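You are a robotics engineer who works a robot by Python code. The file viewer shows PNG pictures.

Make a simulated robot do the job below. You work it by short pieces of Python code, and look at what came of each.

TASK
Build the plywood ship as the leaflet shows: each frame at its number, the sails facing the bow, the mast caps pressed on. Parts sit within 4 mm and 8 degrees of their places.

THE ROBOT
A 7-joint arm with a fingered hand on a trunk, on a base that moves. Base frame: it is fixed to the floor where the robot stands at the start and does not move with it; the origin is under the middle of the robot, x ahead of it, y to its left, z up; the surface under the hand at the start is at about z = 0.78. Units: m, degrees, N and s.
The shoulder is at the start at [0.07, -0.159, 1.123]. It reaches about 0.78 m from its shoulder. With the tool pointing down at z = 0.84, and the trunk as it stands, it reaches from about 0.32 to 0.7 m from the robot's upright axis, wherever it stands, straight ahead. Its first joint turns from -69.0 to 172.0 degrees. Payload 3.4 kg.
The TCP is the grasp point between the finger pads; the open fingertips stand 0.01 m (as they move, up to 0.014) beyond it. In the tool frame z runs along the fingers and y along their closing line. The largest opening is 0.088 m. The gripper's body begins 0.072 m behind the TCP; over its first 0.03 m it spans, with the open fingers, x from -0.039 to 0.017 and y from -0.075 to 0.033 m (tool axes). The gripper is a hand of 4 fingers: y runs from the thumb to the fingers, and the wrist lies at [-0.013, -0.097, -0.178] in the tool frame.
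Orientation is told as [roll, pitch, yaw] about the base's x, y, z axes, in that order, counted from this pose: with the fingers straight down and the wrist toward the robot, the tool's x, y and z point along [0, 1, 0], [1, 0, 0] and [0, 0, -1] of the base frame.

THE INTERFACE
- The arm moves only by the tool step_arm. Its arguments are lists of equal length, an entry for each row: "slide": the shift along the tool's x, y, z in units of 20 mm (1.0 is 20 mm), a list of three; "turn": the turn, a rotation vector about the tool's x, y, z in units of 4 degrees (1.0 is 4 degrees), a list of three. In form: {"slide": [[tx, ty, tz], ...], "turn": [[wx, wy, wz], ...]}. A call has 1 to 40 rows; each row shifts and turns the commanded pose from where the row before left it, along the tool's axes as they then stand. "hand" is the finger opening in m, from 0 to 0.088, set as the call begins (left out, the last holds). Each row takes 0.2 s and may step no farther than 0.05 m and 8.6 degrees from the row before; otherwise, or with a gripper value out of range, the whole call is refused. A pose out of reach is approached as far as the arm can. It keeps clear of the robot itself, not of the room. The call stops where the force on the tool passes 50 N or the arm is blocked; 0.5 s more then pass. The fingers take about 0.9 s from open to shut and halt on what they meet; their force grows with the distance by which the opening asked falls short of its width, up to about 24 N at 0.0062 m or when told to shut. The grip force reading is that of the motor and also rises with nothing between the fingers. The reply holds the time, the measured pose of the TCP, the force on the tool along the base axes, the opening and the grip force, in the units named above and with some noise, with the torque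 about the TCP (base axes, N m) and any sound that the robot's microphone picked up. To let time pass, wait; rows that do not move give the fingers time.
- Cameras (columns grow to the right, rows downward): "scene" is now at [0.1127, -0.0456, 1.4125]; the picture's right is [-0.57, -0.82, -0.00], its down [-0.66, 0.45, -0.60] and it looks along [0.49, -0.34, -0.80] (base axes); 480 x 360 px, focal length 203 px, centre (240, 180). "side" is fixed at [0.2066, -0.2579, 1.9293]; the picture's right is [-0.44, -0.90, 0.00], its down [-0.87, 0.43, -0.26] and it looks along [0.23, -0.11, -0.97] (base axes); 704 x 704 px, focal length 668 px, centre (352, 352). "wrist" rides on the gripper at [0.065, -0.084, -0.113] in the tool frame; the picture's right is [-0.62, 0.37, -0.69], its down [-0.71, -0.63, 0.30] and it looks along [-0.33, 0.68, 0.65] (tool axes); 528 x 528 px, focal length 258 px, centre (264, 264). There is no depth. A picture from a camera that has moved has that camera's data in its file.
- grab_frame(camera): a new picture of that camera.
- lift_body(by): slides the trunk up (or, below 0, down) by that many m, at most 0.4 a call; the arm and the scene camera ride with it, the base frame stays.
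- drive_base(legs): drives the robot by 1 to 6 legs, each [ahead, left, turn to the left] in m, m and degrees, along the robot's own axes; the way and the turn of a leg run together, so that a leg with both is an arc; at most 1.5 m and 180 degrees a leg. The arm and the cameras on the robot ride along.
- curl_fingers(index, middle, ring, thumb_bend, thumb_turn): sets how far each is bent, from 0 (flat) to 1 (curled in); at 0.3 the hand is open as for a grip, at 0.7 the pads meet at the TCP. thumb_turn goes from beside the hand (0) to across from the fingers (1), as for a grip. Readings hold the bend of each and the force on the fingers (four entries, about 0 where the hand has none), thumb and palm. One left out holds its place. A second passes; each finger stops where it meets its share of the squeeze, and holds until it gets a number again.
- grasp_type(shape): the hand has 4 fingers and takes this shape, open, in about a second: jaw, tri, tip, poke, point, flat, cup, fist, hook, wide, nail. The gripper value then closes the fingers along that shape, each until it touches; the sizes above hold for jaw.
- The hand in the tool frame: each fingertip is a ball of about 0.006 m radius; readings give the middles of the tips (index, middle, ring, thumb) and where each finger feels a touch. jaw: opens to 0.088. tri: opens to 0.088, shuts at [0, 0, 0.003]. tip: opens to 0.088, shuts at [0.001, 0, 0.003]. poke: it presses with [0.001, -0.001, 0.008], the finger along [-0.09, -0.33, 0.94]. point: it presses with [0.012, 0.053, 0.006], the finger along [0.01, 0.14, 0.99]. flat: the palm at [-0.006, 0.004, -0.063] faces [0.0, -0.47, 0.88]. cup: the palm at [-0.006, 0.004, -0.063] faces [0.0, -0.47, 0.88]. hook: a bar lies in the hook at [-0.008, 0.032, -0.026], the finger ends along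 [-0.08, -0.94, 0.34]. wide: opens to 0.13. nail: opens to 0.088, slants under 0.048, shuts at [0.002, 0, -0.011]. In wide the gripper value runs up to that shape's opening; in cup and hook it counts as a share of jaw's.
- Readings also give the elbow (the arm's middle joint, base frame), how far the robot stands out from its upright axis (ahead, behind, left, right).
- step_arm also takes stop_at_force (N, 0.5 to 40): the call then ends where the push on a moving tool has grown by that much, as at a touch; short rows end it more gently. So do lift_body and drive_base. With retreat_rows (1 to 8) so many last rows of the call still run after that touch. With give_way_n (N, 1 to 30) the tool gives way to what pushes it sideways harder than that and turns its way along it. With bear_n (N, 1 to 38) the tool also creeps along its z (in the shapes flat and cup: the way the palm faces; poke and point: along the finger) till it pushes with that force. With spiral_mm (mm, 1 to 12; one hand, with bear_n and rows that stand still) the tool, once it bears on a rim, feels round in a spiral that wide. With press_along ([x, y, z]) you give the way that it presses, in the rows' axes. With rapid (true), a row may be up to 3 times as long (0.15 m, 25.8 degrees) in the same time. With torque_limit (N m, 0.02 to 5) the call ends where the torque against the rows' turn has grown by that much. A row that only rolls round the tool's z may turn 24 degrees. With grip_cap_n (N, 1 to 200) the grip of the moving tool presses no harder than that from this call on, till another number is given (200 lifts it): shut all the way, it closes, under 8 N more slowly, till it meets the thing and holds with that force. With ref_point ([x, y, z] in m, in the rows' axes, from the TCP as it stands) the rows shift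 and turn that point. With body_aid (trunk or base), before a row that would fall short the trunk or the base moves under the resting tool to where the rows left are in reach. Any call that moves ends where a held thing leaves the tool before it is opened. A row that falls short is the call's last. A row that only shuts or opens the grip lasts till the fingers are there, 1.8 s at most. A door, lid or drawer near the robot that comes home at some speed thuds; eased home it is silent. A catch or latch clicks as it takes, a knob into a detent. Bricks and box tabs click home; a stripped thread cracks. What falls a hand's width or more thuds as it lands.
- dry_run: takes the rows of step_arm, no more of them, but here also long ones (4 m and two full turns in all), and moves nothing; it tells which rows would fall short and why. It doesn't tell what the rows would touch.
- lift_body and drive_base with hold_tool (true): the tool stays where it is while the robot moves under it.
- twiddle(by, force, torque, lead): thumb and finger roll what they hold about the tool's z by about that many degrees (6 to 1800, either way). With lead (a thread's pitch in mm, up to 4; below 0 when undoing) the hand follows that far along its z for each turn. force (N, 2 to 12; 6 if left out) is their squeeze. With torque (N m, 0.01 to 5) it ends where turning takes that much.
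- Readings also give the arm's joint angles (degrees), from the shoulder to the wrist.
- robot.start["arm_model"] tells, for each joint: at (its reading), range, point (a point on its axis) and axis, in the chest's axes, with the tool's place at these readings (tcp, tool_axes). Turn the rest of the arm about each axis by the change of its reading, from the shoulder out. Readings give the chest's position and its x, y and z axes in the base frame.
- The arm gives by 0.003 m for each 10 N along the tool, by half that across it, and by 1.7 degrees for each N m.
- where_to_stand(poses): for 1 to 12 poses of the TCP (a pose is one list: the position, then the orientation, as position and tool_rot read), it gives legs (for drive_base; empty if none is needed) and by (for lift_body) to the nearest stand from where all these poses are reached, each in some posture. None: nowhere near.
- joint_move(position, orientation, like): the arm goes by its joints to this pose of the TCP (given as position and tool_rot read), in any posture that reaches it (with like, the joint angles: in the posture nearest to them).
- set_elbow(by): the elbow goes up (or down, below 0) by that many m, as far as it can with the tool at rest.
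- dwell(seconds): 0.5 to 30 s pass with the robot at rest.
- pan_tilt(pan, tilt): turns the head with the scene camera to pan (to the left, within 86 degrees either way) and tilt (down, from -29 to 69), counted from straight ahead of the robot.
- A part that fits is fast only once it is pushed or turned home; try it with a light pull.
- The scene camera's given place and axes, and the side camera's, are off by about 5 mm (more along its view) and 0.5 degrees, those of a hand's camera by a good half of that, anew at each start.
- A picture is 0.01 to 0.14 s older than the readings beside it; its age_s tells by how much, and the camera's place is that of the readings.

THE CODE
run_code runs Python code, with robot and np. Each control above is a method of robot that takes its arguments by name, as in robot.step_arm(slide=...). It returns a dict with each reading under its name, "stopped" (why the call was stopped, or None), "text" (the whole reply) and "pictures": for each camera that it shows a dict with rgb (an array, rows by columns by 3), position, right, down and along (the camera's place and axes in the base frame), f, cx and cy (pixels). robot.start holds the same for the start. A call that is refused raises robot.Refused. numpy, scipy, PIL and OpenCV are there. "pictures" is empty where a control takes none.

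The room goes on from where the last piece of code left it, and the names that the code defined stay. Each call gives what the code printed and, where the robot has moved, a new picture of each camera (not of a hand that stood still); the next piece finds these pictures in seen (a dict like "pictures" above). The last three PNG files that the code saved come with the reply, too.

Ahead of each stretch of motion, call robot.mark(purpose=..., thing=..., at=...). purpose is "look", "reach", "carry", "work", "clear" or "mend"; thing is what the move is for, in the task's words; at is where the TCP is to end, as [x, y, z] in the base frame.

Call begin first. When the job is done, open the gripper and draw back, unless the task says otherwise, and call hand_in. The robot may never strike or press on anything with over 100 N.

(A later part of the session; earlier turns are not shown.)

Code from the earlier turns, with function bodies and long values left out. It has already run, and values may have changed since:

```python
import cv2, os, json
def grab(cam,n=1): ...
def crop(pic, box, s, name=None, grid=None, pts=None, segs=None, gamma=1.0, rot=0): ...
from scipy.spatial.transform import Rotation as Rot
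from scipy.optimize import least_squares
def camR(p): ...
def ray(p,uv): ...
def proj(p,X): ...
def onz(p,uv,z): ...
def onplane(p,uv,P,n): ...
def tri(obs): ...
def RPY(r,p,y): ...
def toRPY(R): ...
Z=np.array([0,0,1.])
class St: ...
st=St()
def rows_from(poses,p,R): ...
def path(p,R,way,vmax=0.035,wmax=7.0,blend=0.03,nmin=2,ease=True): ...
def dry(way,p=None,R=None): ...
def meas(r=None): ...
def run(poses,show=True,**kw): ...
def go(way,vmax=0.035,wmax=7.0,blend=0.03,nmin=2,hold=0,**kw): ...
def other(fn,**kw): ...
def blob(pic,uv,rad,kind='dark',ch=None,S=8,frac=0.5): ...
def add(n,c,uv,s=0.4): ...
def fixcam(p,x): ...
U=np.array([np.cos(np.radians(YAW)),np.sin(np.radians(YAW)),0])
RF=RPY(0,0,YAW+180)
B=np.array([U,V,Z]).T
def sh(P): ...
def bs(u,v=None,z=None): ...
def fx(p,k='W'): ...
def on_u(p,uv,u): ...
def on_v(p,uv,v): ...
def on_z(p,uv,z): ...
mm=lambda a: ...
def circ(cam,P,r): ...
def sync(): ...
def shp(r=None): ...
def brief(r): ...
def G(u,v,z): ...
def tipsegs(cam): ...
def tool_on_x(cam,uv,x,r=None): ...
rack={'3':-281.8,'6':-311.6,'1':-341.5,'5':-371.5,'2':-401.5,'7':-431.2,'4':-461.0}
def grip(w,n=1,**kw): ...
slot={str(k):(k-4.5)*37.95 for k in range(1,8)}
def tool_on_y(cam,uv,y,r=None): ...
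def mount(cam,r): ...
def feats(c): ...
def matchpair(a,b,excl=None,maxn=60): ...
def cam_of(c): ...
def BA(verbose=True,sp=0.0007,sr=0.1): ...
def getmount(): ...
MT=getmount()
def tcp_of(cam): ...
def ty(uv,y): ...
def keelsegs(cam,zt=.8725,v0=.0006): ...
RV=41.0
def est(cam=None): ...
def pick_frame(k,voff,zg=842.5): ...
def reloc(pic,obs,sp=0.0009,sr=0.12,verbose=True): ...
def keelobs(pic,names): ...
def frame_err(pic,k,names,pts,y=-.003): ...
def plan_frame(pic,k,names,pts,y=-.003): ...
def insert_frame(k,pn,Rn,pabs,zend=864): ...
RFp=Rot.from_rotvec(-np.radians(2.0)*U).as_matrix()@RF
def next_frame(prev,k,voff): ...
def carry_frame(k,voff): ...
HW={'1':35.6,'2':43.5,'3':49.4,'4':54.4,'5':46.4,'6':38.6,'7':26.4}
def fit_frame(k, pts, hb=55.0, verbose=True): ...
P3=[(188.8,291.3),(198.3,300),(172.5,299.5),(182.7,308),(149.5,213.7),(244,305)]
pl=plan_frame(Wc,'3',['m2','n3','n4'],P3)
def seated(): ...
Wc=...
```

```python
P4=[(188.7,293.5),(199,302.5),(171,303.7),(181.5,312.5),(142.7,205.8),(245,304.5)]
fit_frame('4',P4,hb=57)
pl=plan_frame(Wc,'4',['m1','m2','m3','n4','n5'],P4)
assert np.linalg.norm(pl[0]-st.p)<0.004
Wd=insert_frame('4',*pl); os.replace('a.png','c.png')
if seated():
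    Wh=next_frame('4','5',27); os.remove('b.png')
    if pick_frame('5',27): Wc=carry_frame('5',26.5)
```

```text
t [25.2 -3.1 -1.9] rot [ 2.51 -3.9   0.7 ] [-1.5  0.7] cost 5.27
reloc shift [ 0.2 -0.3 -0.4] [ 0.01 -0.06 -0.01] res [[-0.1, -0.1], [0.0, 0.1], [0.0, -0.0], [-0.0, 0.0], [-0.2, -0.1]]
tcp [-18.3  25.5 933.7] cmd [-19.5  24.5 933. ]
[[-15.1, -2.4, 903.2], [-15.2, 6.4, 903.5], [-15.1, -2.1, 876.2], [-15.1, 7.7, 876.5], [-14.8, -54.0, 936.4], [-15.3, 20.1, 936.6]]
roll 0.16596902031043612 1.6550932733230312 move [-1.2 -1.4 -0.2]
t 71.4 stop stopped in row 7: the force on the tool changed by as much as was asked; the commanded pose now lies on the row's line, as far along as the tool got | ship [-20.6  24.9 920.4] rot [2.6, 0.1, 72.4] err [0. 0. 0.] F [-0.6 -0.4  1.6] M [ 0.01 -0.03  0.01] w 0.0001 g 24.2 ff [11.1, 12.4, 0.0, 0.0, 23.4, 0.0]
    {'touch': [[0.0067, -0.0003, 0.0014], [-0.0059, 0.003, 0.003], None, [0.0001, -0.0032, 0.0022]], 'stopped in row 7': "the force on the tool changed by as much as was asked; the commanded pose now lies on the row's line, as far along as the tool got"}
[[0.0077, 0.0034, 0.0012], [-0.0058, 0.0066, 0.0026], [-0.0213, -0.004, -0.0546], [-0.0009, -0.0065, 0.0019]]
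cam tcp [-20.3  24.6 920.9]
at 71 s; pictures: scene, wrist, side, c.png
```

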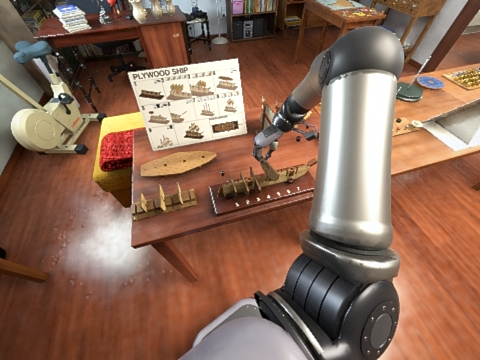

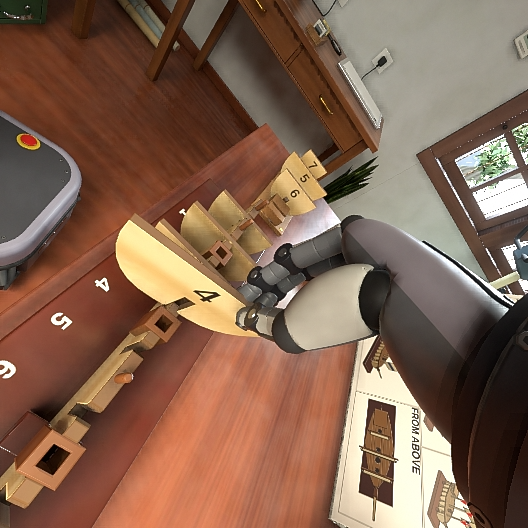

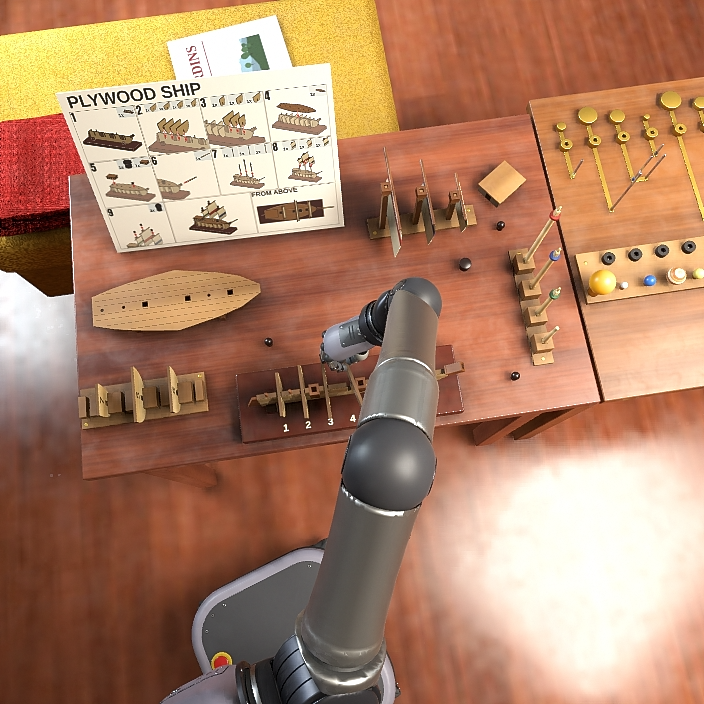

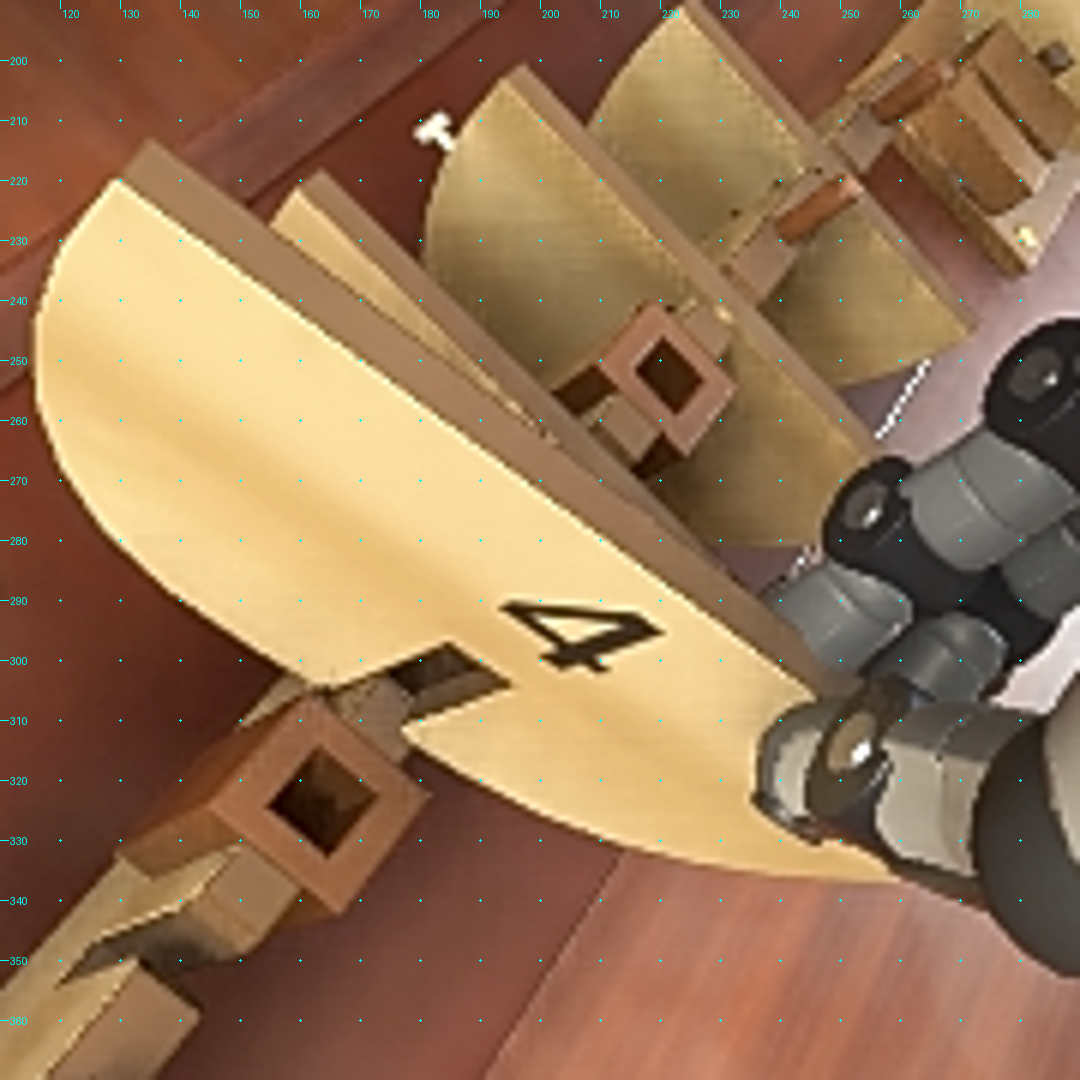

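```python
def fit_frame(k,pts,hb=55.0,verbose=True,sx=5,sz=1.0,extra=(),ht=30.2,cy=-.003,hw=None,sb=4.7):
    M=np.array([[4.3,0,ht],[-4.3,0,ht],[sb,0,hb],[-sb,0,hb],[hw or HW[k],0,0]])/1000
    def pose(x): return x[:3],Rot.from_rotvec(x[3:6]).as_matrix()
    def res(x):
        t,R=pose(x); M2=M.copy(); M2[2:4,2]+=x[6]; M2[:2,2]+=x[7]
        e=(proj(MT,t+M2@R.T)-np.array(pts[:5])).ravel()/0.5
        a,b=proj(MT,t+np.array([[.03,0,0],[-.03,0,0]])@R.T); d=(b-a)/np.linalg.norm(b-a); le=((np.array(pts[5])-a)@np.array([-d[1],d[0]]))/0.5
        c=(R.T@(np.array([0,cy,.002])-t))[1]/0.0005
        ex=[f(t,R) for f in extra]
        return np.concatenate([e,[le,c,x[3]/np.radians(sx),x[5]/np.radians(sz),x[6]/0.001,x[7]/0.0005]]+ex)
    s=least_squares(res,np.array([.025,-.003,-.002,0,0,0,0,0]),x_scale=[.001]*3+[.02]*3+[.001]*2)
    t,R=pose(s.x); sd=np.sqrt(np.diag(np.linalg.inv(s.jac.T@s.jac)))
    if verbose: print('t',mm(t),'rot',np.degrees(s.x[3:6]).round(2),mm(s.x[6:]),'cost',s.cost.round(2),'sd',mm(sd[:3]),np.degrees(sd[3:6]).round(1))
    return t,R
P4b=[(184.7,297),(195.7,303.7),(165,304.3),(176.8,311.5),(129.5,219.6),(245,305.5)]
for hb in (54,56,58):
    fit_frame('4',P4,hb=hb,sx=20,sz=3); t,Rf=fit_frame('4',P4b,hb=hb,sx=20,sz=20)
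    q=reloc(Wd,keelobs(Wd,['m1','m2','m3','n4','n5']),verbose=False); p,R=tcp_of(q)
    print(hb,mm(sh(p+(t+np.array([[4.7,0,hb],[-4.7,0,hb],[0,0,0]])/1000@Rf.T)@R.T)).tolist())
Sx=grab('side',6); crop(Sx,(300,340,400,440),10,'a.png',grid=10)
Cx=grab('scene',6); crop(Cx,(230,135,310,215),12,'b.png',grid=10)
```

```text
t [25.2 -3.  -1.9] rot [ 3.37 -3.63  0.54] [-0.1 -0. ] cost 1.62 sd [0.3 0.5 0.8] [0.6 0.7 0.7]
t [23.7 -7.5 -4.1] rot [  1.98   1.79 -11.01] [-0.2  0.1] cost 0.86 sd [0.2 0.5 1. ] [0.5 0.6 0.6]
54 [[-9.7, -7.0, 873.0], [-11.5, 2.2, 872.2], [-12.7, 1.6, 926.4]]
t [25.3 -3.  -1.8] rot [ 2.65 -4.    0.82] [-0.8  0.3] cost 2.53 sd [0.3 0.5 0.8] [0.6 0.7 0.7]
t [23.8 -7.4 -3.7] rot [  1.37   1.23 -10.55] [-0.8  0.4] cost 1.95 sd [0.2 0.5 1. ] [0.5 0.6 0.6]
56 [[-10.4, -6.7, 870.5], [-12.2, 2.5, 869.9], [-12.8, 1.5, 926.0]]
t [25.3 -2.9 -1.7] rot [ 1.93 -4.36  1.09] [-1.4  0.6] cost 4.66 sd [0.3 0.5 0.8] [0.6 0.7 0.6]
t [23.8 -7.2 -3.3] rot [  0.77   0.67 -10.09] [-1.4  0.7] cost 4.23 sd [0.2 0.5 0.9] [0.5 0.6 0.6]
58 [[-11.2, -6.4, 868.0], [-12.9, 2.8, 867.5], [-13.0, 1.5, 925.7]]
at 71 s; pictures: a.png, b.png
```

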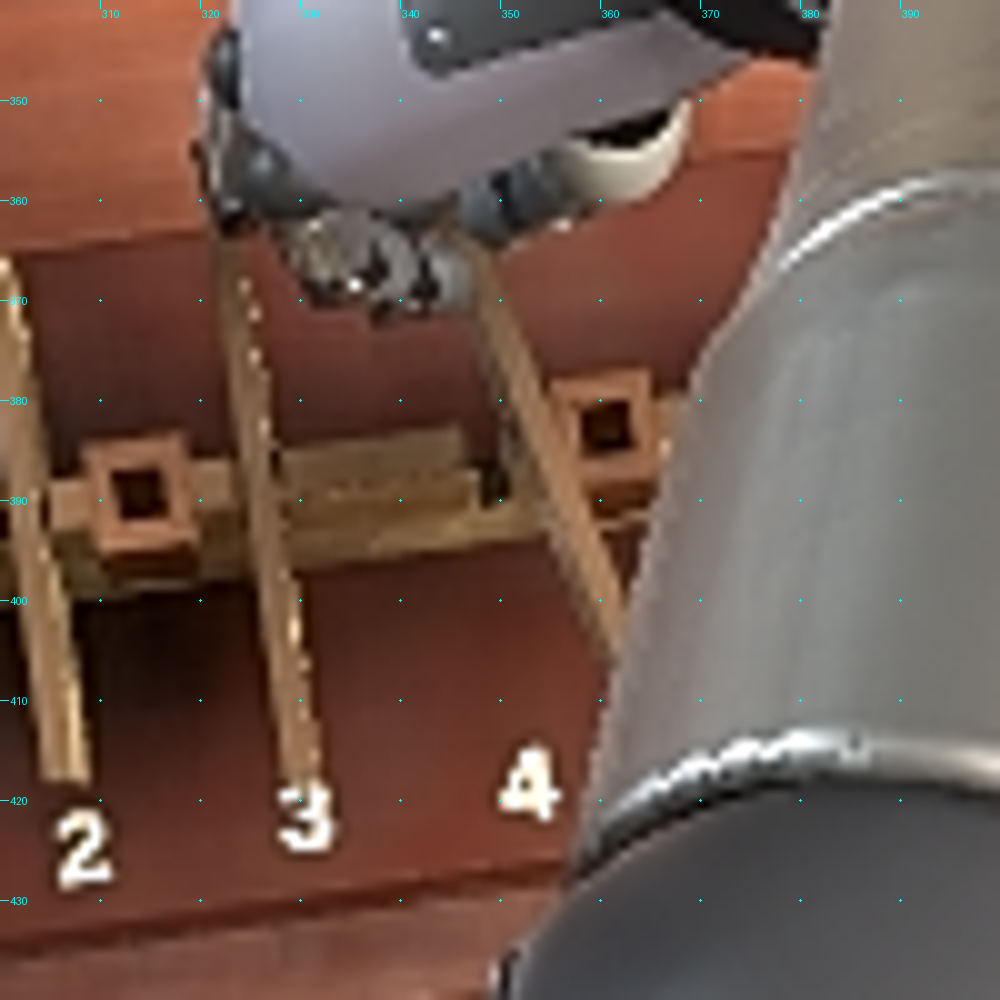

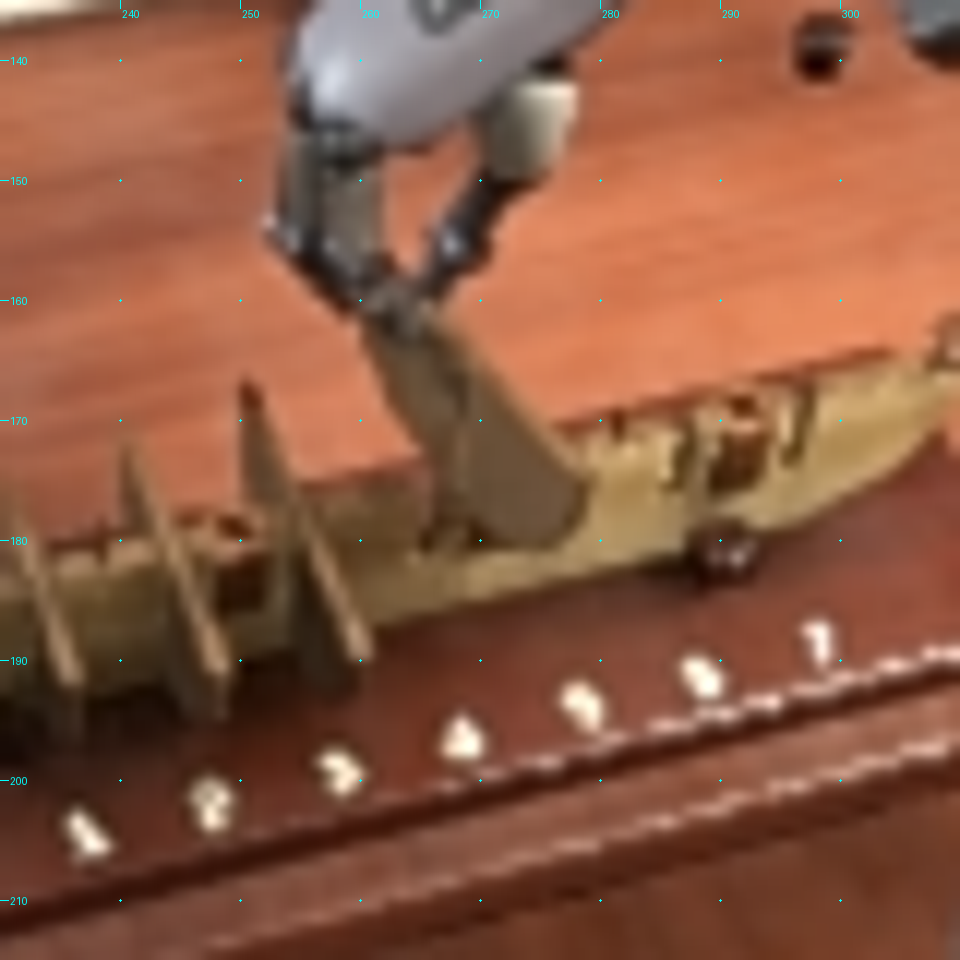

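```python
robot.mark(purpose='mend',thing='frame 4',at=G(slot['4'],25,870).tolist())
r=go([(st.p+Z*0.010,st.R)],vmax=0.006,hold=1); print(r['fingertips'])
Wc=grab('wrist',3); crop(Wc,(110,190,270,350),7,'a.png',gamma=.9,grid=10)
```

```text
t 72.6 stop None | ship [-20.3  24.1 931.1] rot [3.1, -0.1, 72.3] err [ 0.3 -0.7  0.7] F [-0.  -0.2  0.1] M [-0.05  0.02 -0.01] w 0.0003 g 24.1 ff [12.7, 10.4, 0.0, 0.0, 23.1, 0.0]
    {'touch': [[0.0084, 0.0011, 0.0032], [-0.0084, 0.0017, 0.0022], None, [0.0016, -0.0036, 0.0021]]}
[[0.0081, 0.004, 0.0033], [-0.0065, 0.0066, 0.0031], [-0.0213, -0.004, -0.0546], [-0.0003, -0.0071, 0.0018]]
at 73 s; pictures: scene, wrist, side, a.png
```

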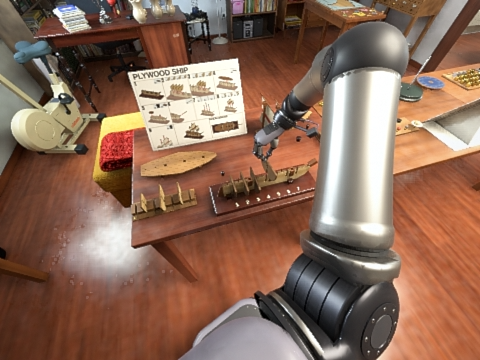

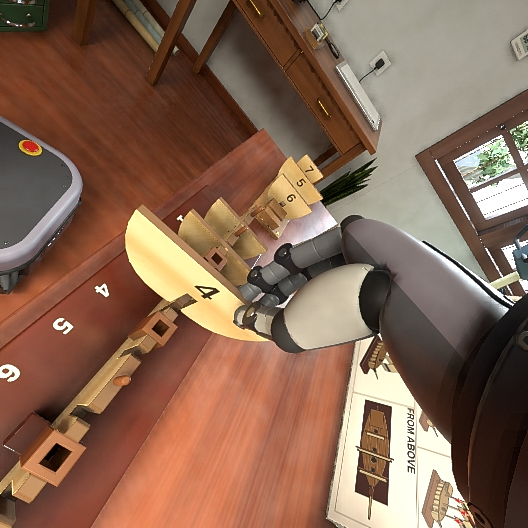

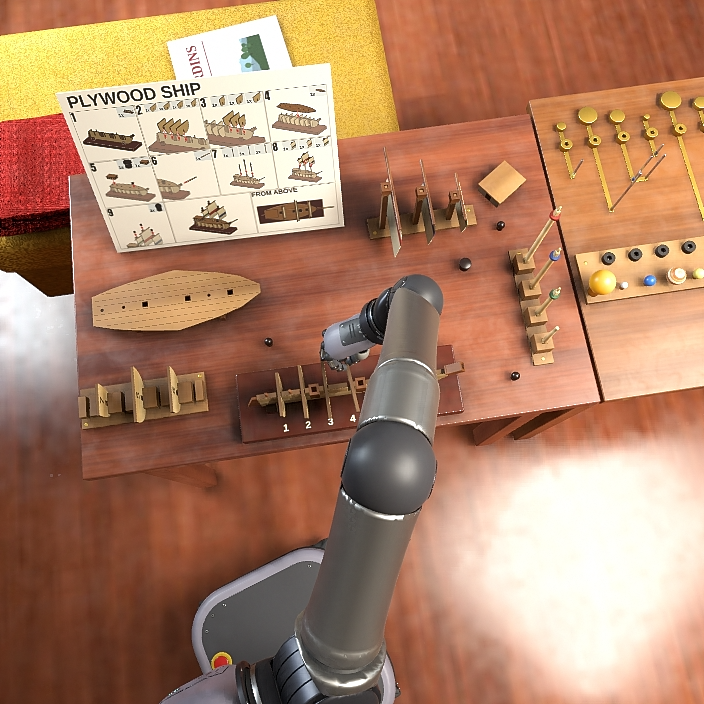

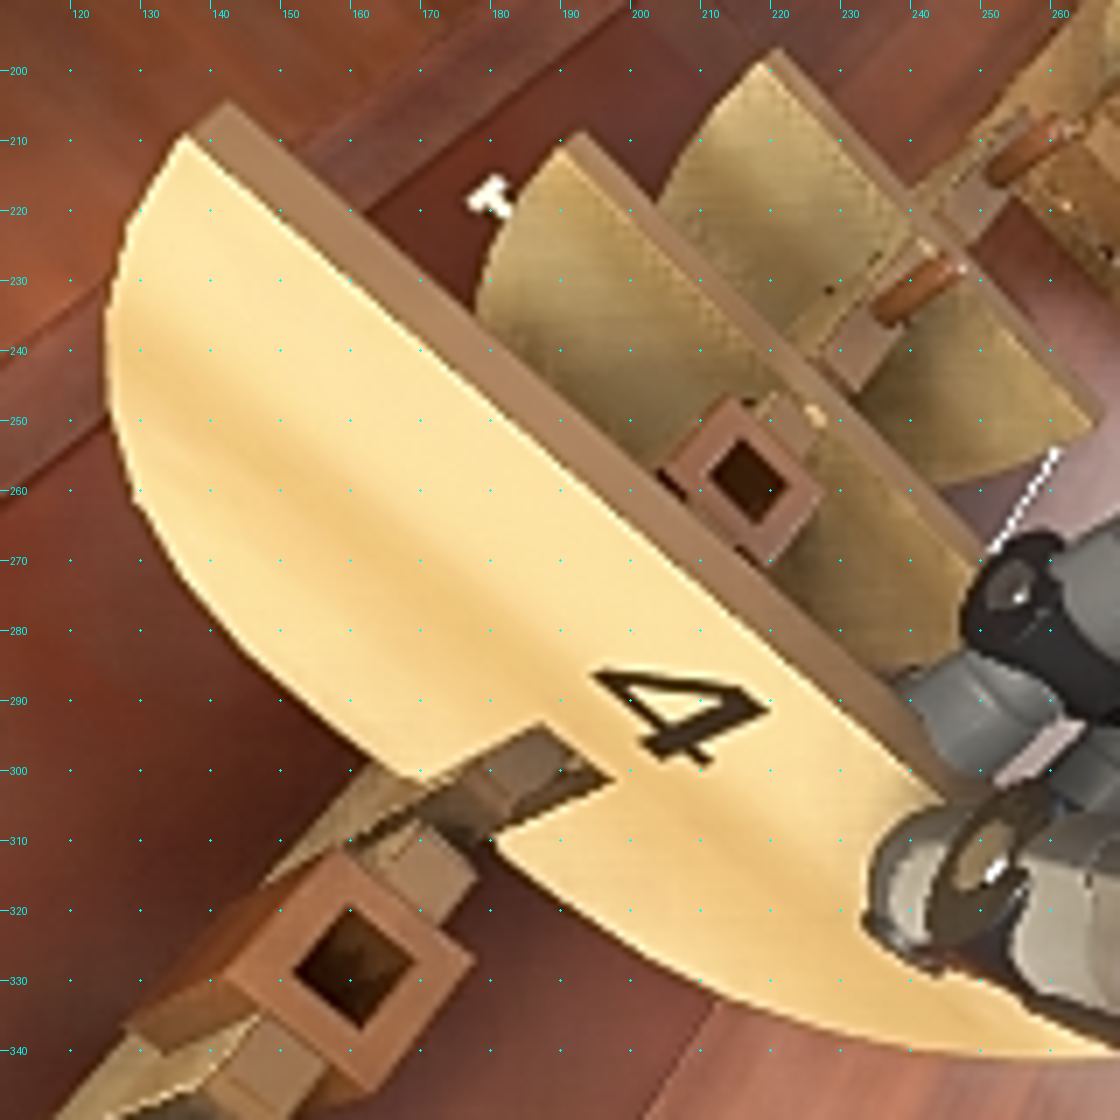

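```python
def plan_frame(pic,k,names,pts,**kw):
    q=reloc(pic,keelobs(pic,names)); p,R=tcp_of(q); print('tcp',mm(sh(p)),'cmd',mm(sh(st.p)))
    t,Rf=fit_frame(k,pts,**{'hb':54,'sx':10,'sz':3,**kw})
    c=np.array([0,.0024,.045]); ct=t+Rf@c; cw=sh(p+R@ct); print('slot mid now',mm(cw),'want',round(slot[k]+.2,1),0.6)
    Rn=RF@Rf.T; pn=bs(slot[k]/1000+.0002,.0006,cw[2])-Rn@ct; Q=Rn@R.T
    print('move',mm((pn-p)@B),'turn',(Rot.from_matrix(Q).as_rotvec(degrees=True)@B).round(1))
    return st.p+pn-p, Q@st.R, pn
def insert_frame(k,pn,Rn,pabs,zend=864):
    dz=zend/1000-pabs[2]
    r=go([(pn-Z*.001,Rn),(pn+Z*dz,Rn)],vmax=0.005,wmax=2.5,blend=0.001,stop_at_force=4); print(r['fingertips'])
    c=grab('wrist',2); print('cam tcp',mm(sh(tcp_of(fx(c))[0]))); crop(c,(110,190,290,370),5,'c.png',gamma=.9,grid=10); return c
P4c=[(187.3,293.2),(198,301.3),(169,302),(180,310),(136.3,209),(244,304.7)]
pl=plan_frame(Wc,'4',['m1','m2','m3','n4','n5'],P4c)
assert np.linalg.norm(pl[0]-st.p)<0.007
robot.mark(purpose='carry',thing='frame 4',at=G(slot['4'],25,870).tolist())
Wd=insert_frame('4',*pl)
```

```text
reloc shift [-0.4  1.   0.1] [-0.    0.05 -0.03] res [[-0.0, -0.0], [0.1, 0.1], [0.0, -0.0], [0.0, -0.0], [-0.0, -0.1]]
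tcp [-19.9  23.1 931.5] cmd [-20.6  24.9 930.4]
t [25.4 -4.8 -2.5] rot [ 1.11 -1.89 -3.34] [ 0.3 -0.2] cost 2.59 sd [0.3 0.5 0.9] [0.5 0.7 0.6]
slot mid now [-16.5  -3.1 890.3] want -18.8 0.6
move [0.2 3.  0.6] turn [ 1.2  1.  -3.7]
t 76.7 stop stopped in row 18: the force on the tool changed by as much as was asked; the commanded pose now lies on the row's line, as far along as the tool got | ship [-19.4  26.2 868.4] rot [1.7, -0.8, 68.3] err [0. 0. 0.] F [-0.3  0.2  2.2] M [ 0.02 -0.02 -0.04] w 0.0003 g 24.1 ff [13.3, 10.5, 0.1, 0.0, 23.6, 0.0]
    {'touch': [[0.0088, 0.0013, 0.0034], [-0.0074, 0.0014, 0.0018], None, [0.0015, -0.0033, 0.0021]], 'stopped in row 18': "the force on the tool changed by as much as was asked; the commanded pose now lies on the row's line, as far along as the tool got"}
[[0.0081, 0.004, 0.0033], [-0.0075, 0.0052, 0.0023], [-0.0213, -0.004, -0.0546], [0.0011, -0.0069, 0.002]]
cam tcp [-20.4  25.7 867.8]
at 77 s; pictures: scene, wrist, side, c.png
```

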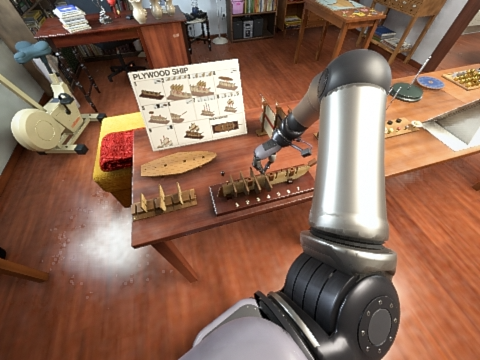

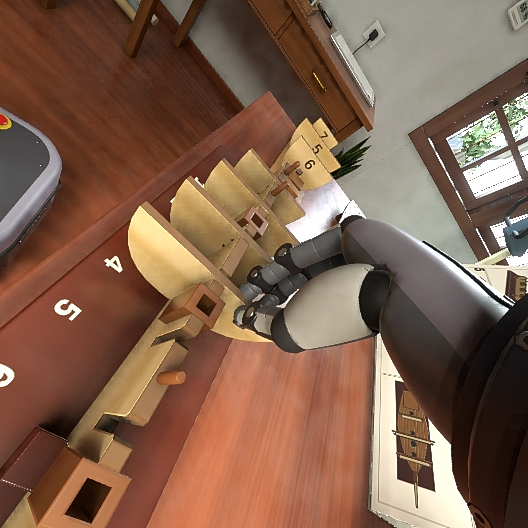

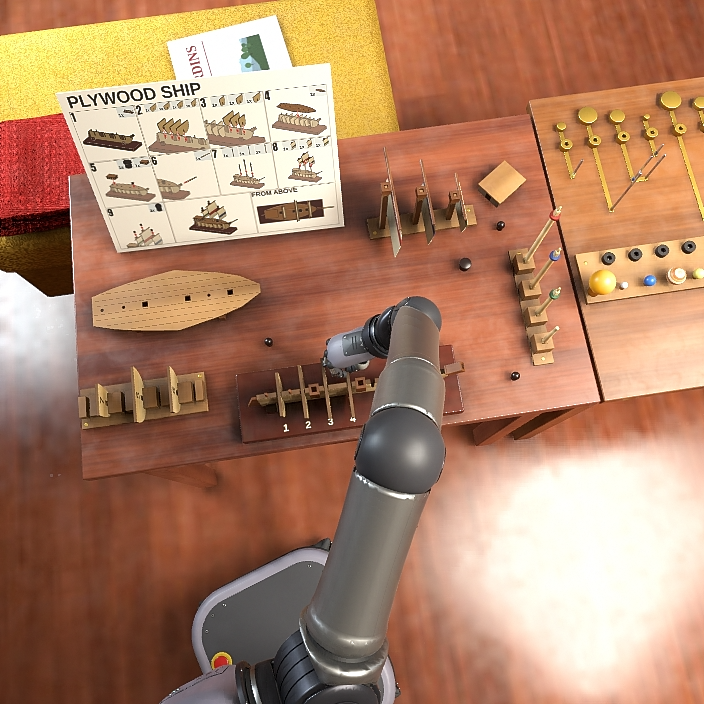

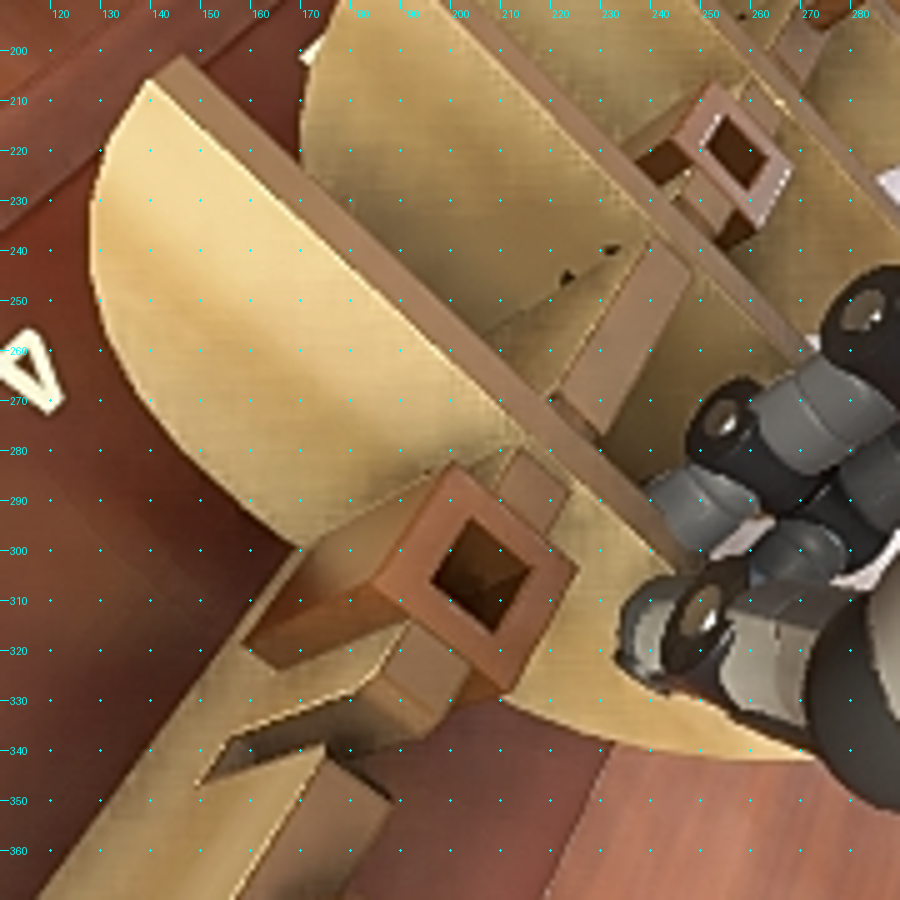

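```python
Wh=next_frame('4','5',27); os.remove('b.png')
if pick_frame('5',27): Wc=carry_frame('5',26.5)
```

```text
t 78.2 stop None | ship [-19.2  26.1 868. ] rot [1.7, -0.8, 68.3] err [ 0.2 -0.2 -0.4] F [-0.9  1.5 -0.7] M [0.   0.   0.02] w 0.0128 g 0.0 ff [0.0, 0.0, 0.0, 0.0, 0.1, 0.0]
    {'mean force': [0.04, -0.05, 0.49]}
t 81.7 stop None | ship [-371.4   67.3  865.3] rot [0.4, -0.1, 72.1] err [-0.4 -0.7  1.3] F [-0.9 -0.6  0. ] M [-0.01  0.01  0.01] w 0.013 g 0.0 ff [0.0, 0.0, 0.1, 0.0, 0.1, 0.0]
est [-371.8   67.6  865.6]
t 83.2 stop None | ship [-370.9   68.3  843. ] rot [0.4, -0.1, 72.1] err [0.4 0.3 0.5] F [-0.2 -0.6  0.8] M [ 0.03  0.03 -0.01] w 0.013 g 0.1 ff [0.0, 0.0, 0.1, 0.0, 0.0, 0.0]
t 84.5 stop None | ship [-370.6   68.   841.5] rot [0.4, -0.1, 72.1] err [ 0.7 -0.  -1. ] F [-0.3 -0.2 -0.3] M [-0.01  0.01  0.  ] w 0.0026 g 23.2 ff [11.8, 10.3, 0.0, 0.1, 21.8, 0.0]
    {'mean force': [-0.07, 0.11, 0.22], 'touch': [[0.0077, 0.0023, 0.0031], [-0.0091, 0.0031, 0.0017], None, [0.0, -0.0023, 0.002]]}
[[0.0079, 0.0065, 0.0032], [-0.0092, 0.0069, 0.0022], [-0.021, -0.0063, -0.0492], [0.0005, -0.0049, 0.0024]]
t 88.6 stop None | ship [ 20.4  27.7 931.5] rot [2.1, -0.1, 72.4] err [ 1.9  1.2 -1.5] F [-0.1 -0.1  0. ] M [ 0.04 -0.02  0.  ] w 0.001 g 23.5 ff [8.2, 12.8, 0.0, 0.0, 21.1, 0.0]
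    {'touch': [[0.0071, 0.0012, 0.0019], [-0.007, 0.0061, 0.0026], None, [-0.0018, -0.0014, 0.0015]]}
[[0.0079, 0.0049, 0.0012], [-0.0057, 0.0084, 0.0042], [-0.0216, -0.003, -0.0557], [-0.0035, -0.0044, 0.0013]]
cam tcp [ 20.   26.2 932.6]
at 89 s; pictures: scene, wrist, side, a.png
```

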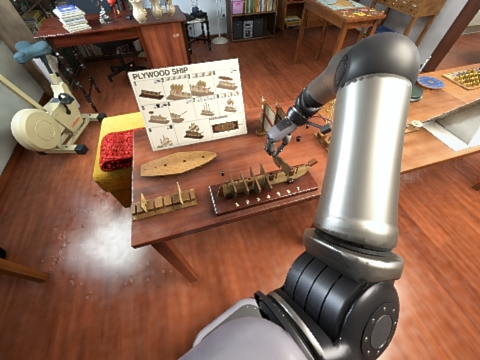

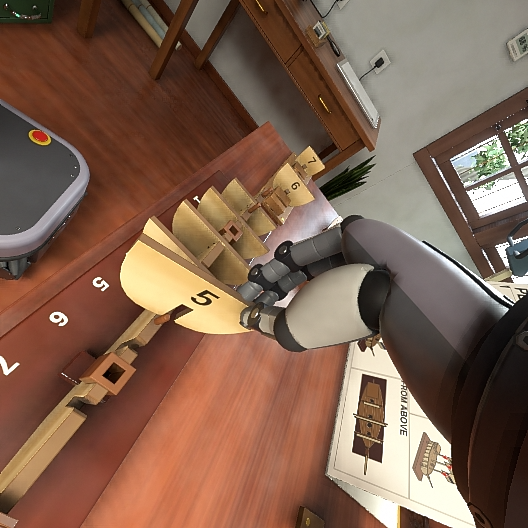

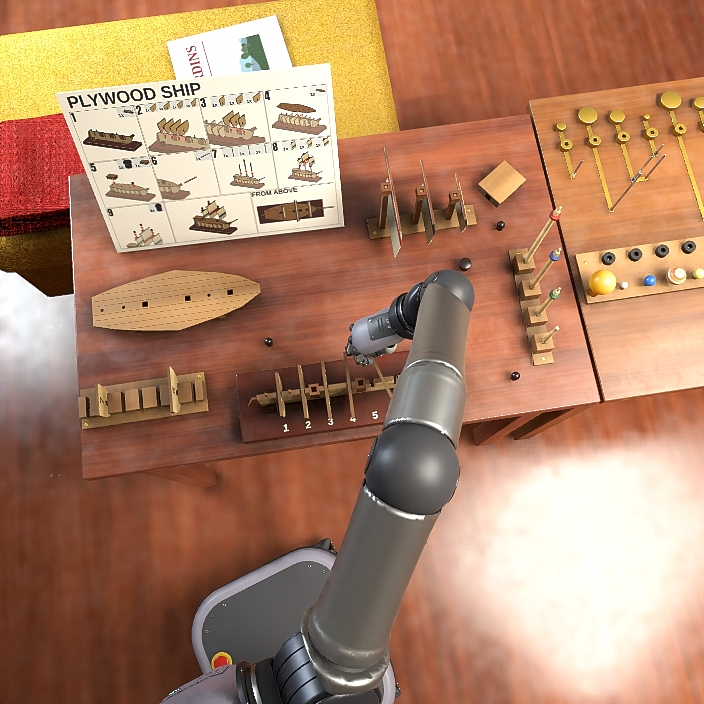

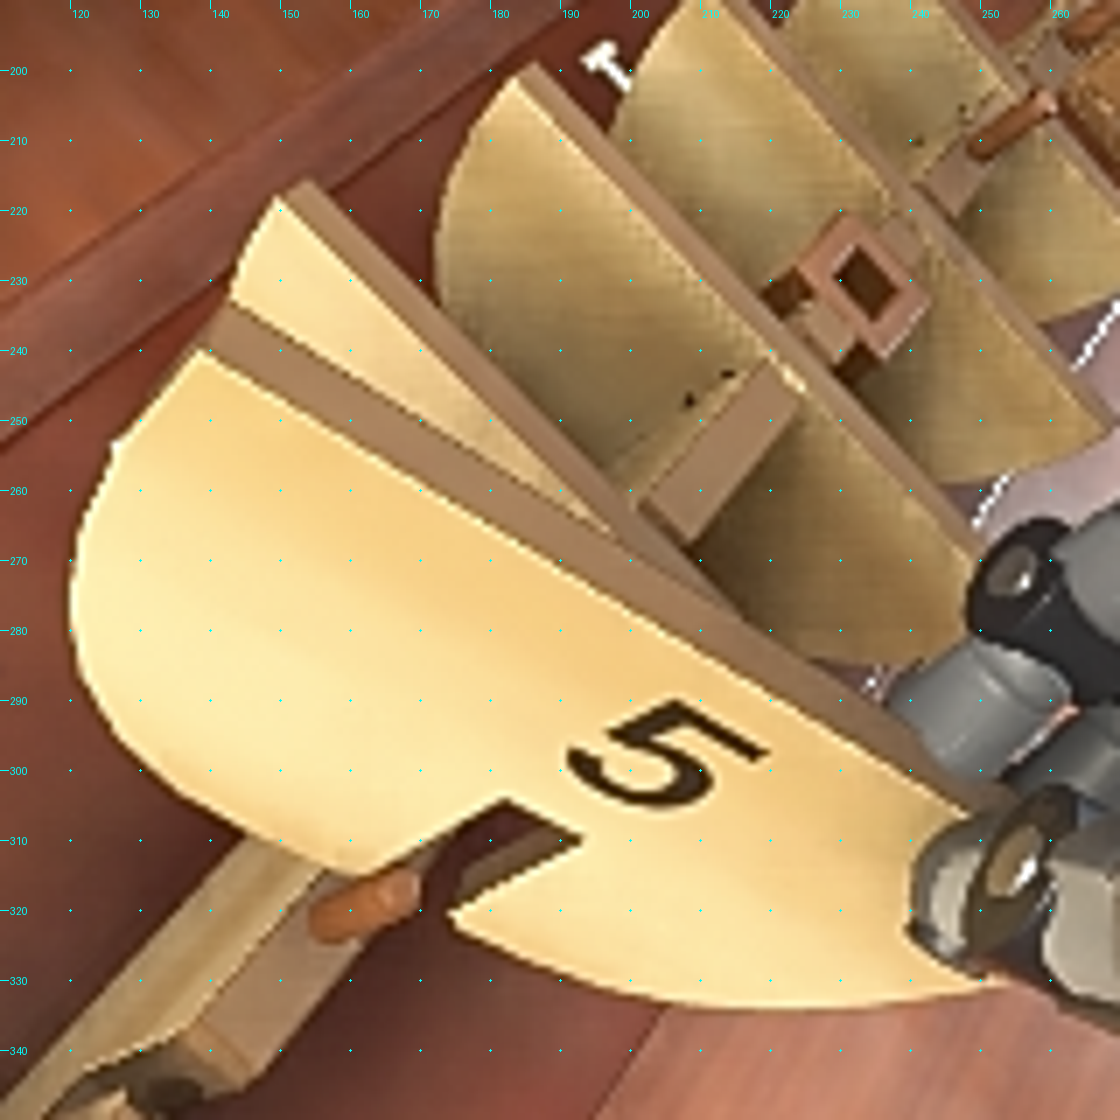

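```python
P5=[(182.3,304),(193.5,309.8),(161,315.3),(173.3,320.7),(138.3,239.7),(248,306)]
pl=plan_frame(Wc,'5',['m1','m3','n5','n6'],P5,sz=30,cy=-.002)
t,Rf=fit_frame('5',P5,hb=54,sx=10,sz=30,cy=-.002)
q=reloc(Wc,keelobs(Wc,['m1','m3','n5','n6']),verbose=False); p,R=tcp_of(q)
print(mm(sh(p+(t+np.array([[4.7,0,54],[-4.7,0,54],[0,0,0]])/1000@Rf.T)@R.T)).tolist())
Wc2=grab('wrist',1); print(np.abs(Wc2['rgb'].astype(float)-Wc['rgb'])[230:340,120:260].mean(), st.last['bend'])
Cx=grab('scene',6); crop(Cx,(240,125,320,205),10,'b.png',grid=10)
```

```text
reloc shift [0.5 0.3 0.4] [ 0.01 -0.03 -0.03] res [[-0.0, -0.1], [0.1, 0.1], [-0.1, 0.1], [-0.1, -0.2]]
tcp [ 20.6  26.4 932.9] cmd [ 18.5  26.5 933. ]
t [23.9 -8.3 -3.4] rot [  8.43  -0.07 -16.04] [0. 0.] cost 2.3 sd [0.2 0.5 0.9] [0.6 0.5 0.6]
slot mid now [ 33.1   1.4 892.3] want 19.2 0.6
move [-0.8 -0.5  1.7] turn [  2.    8.  -16.5]
t [23.9 -8.3 -3.4] rot [  8.43  -0.07 -16.04] [0. 0.] cost 2.3 sd [0.2 0.5 0.9] [0.6 0.5 0.6]
[[38.0, -2.6, 884.0], [35.4, 6.4, 883.5], [29.0, 2.7, 937.2]]
4.076212121212121 [0.71, 0.67, 1.0, 0.7, 1.0]
at 89 s; pictures: b.png
```

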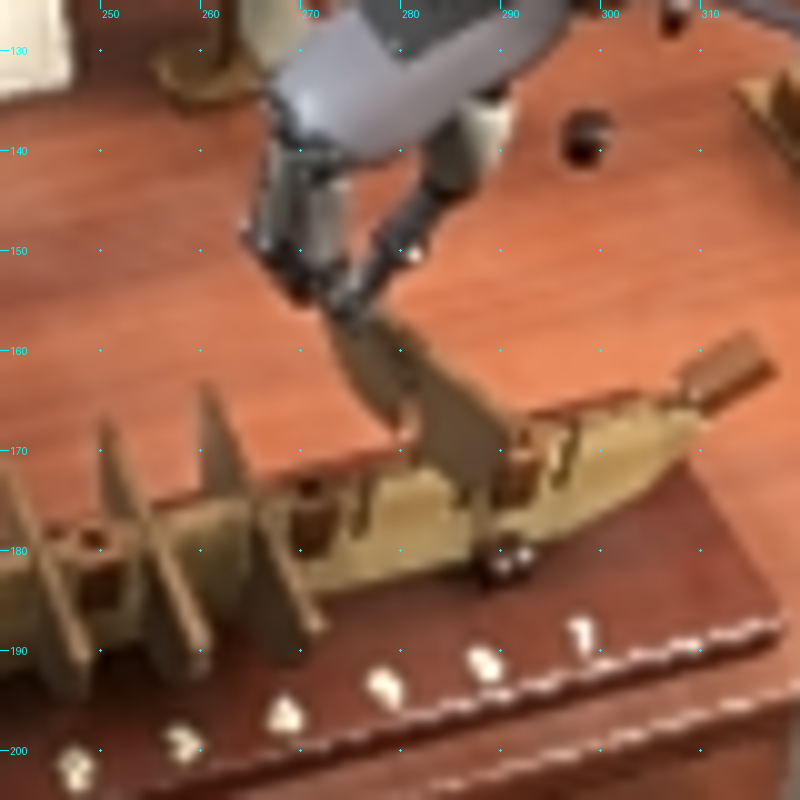

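```python
robot.mark(purpose='mend',thing='frame 5',at=G(slot['5'],26,940).tolist())
r=go([(st.p+Z*0.006,st.R),(pl[0]+Z*0.006,pl[1])],vmax=0.008,wmax=5,blend=0.003,hold=1); print(r['fingertips'])
Wc=grab('wrist',3); crop(Wc,(110,190,270,350),7,'a.png',gamma=.9,grid=10)
```

```text
t 90.4 stop None | ship [ 19.2  27.  939.9] rot [1.1, -8.2, 55.7] err [ 1.4  1.  -0.8] F [ 0.7 -0.2 -0.4] M [0.03 0.02 0.02] w 0.0013 g 24.5 ff [11.4, 9.8, 0.0, 0.0, 21.2, 0.0]
    {'touch': [[0.0067, 0.0034, 0.0026], [-0.0078, 0.0016, 0.0019], None, [-0.0003, -0.0022, 0.0014]]}
[[0.0063, 0.0075, 0.0026], [-0.0078, 0.0052, 0.0024], [-0.0216, -0.003, -0.0557], [0.0009, -0.0051, 0.0015]]
at 90 s; pictures: scene, wrist, side, a.png
```

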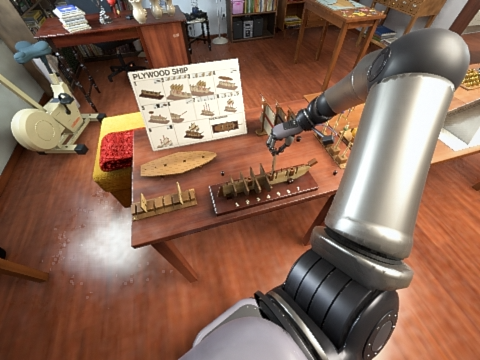

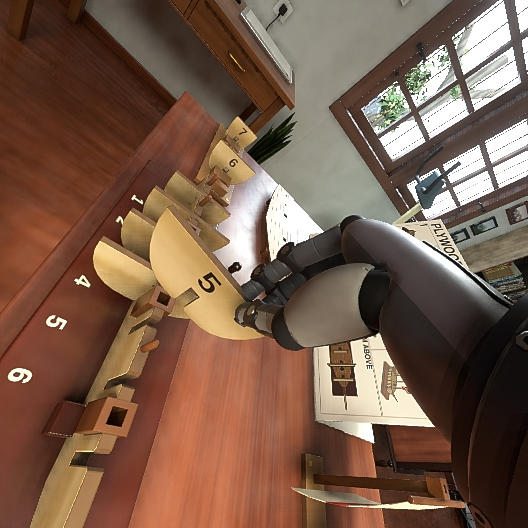

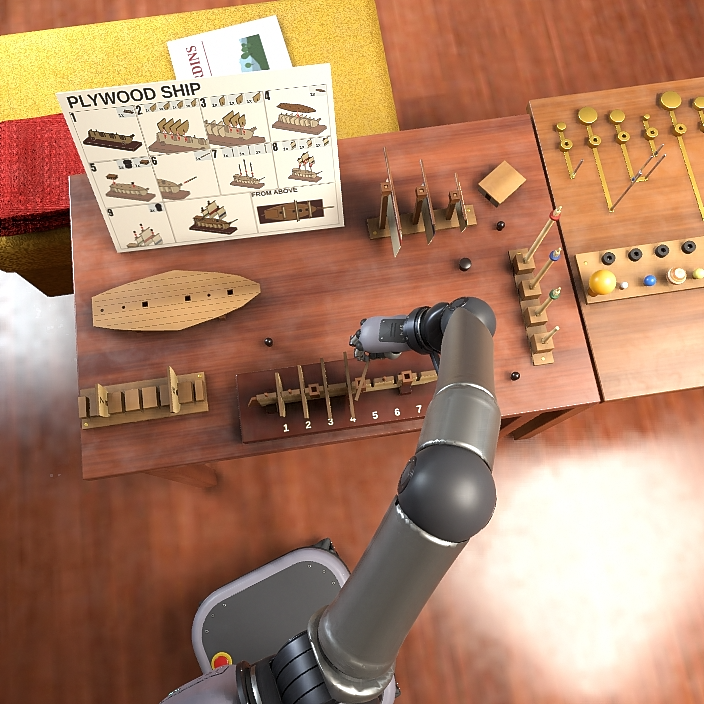

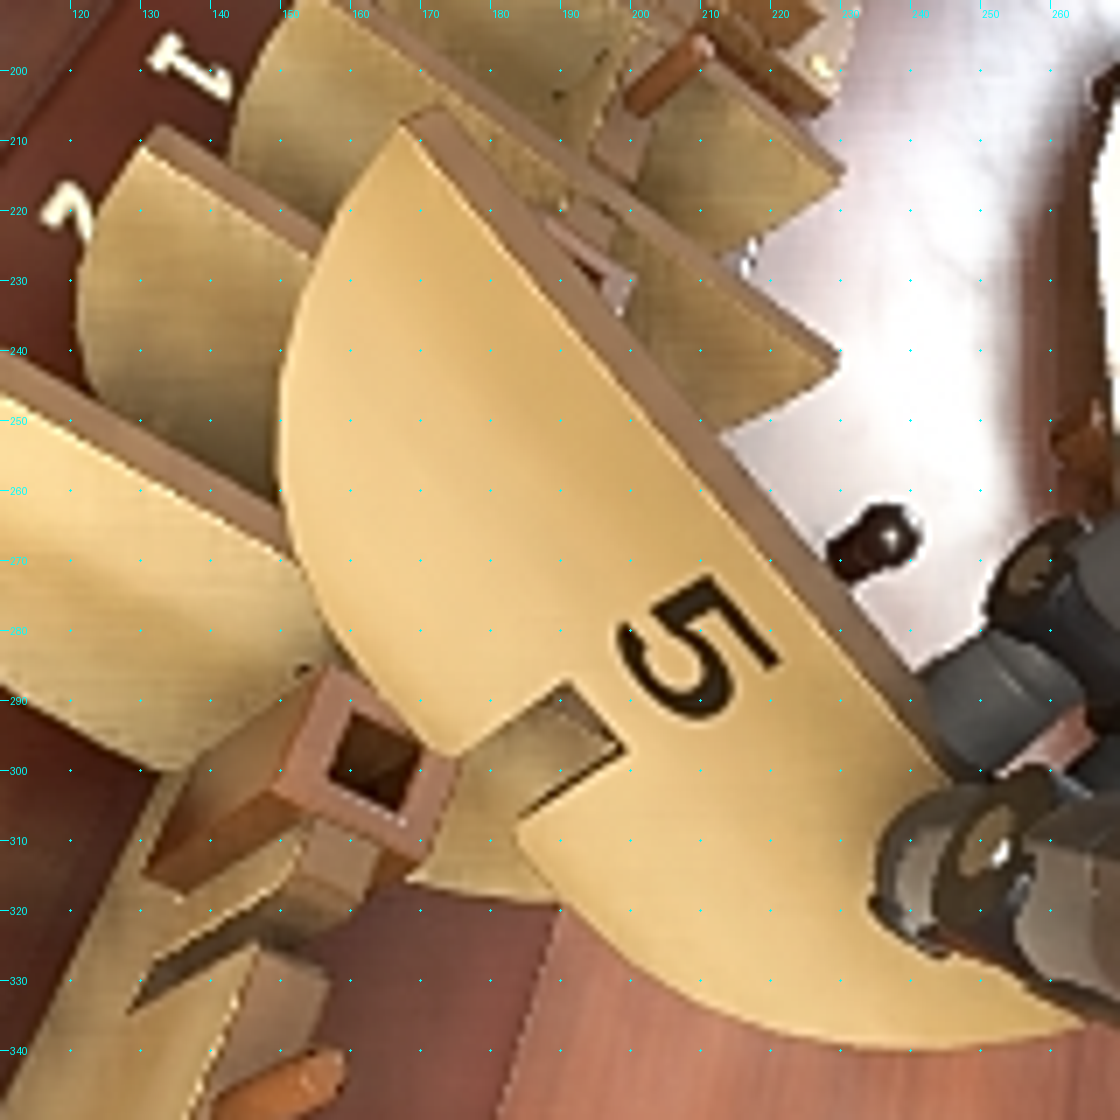

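```python
P5=[(191,287),(199.7,296.8),(174.5,298),(183.5,307.7),(167,207.8),(245,301.5)]
pl=plan_frame(Wc,'5',['m3','n4','n5','n6'],P5,sz=30,cy=-.002)
r=go([(pl[0],pl[1])],vmax=0.008,wmax=6,hold=1); print(r['fingertips'])
Wc=grab('wrist',3); crop(Wc,(110,190,270,350),7,'a.png',gamma=.9,grid=10)
```

```text
reloc shift [-0.3  0.7 -0.1] [ 0.02 -0.08 -0.1 ] res [[0.2, -0.0], [-1.0, 0.7], [-0.1, -0.1], [0.0, -0.2]]
tcp [ 18.8  26.9 939.9] cmd [ 17.7  26.  940.7]
t [26.6  2.5  0.1] rot [ 3.54 -5.05  9.38] [-0.4  0.2] cost 0.72 sd [0.3 0.6 0.8] [0.6 0.7 0.8]
slot mid now [  4.5   6.7 896.1] want 19.2 0.6
move [ 0.9  0.3 -1.1] turn [-3.9 -4.  25.9]
t 92.2 stop None | ship [ 19.8  27.3 938.1] rot [4.9, -4.4, 81.2] err [ 1.2  1.  -1.5] F [ 0.  -0.1  0.5] M [-0.01  0.03  0.01] w 0.0008 g 23.9 ff [11.5, 10.4, 0.0, 0.0, 21.8, 0.0]
    {'touch': [[0.008, 0.0041, 0.0031], [-0.0075, 0.002, 0.0013], None, [-0.0001, -0.0014, 0.002]]}
[[0.0079, 0.0068, 0.0028], [-0.0071, 0.0061, 0.0035], [-0.0216, -0.003, -0.0557], [0.0009, -0.0051, 0.0015]]
at 92 s; pictures: scene, wrist, side, a.png
```

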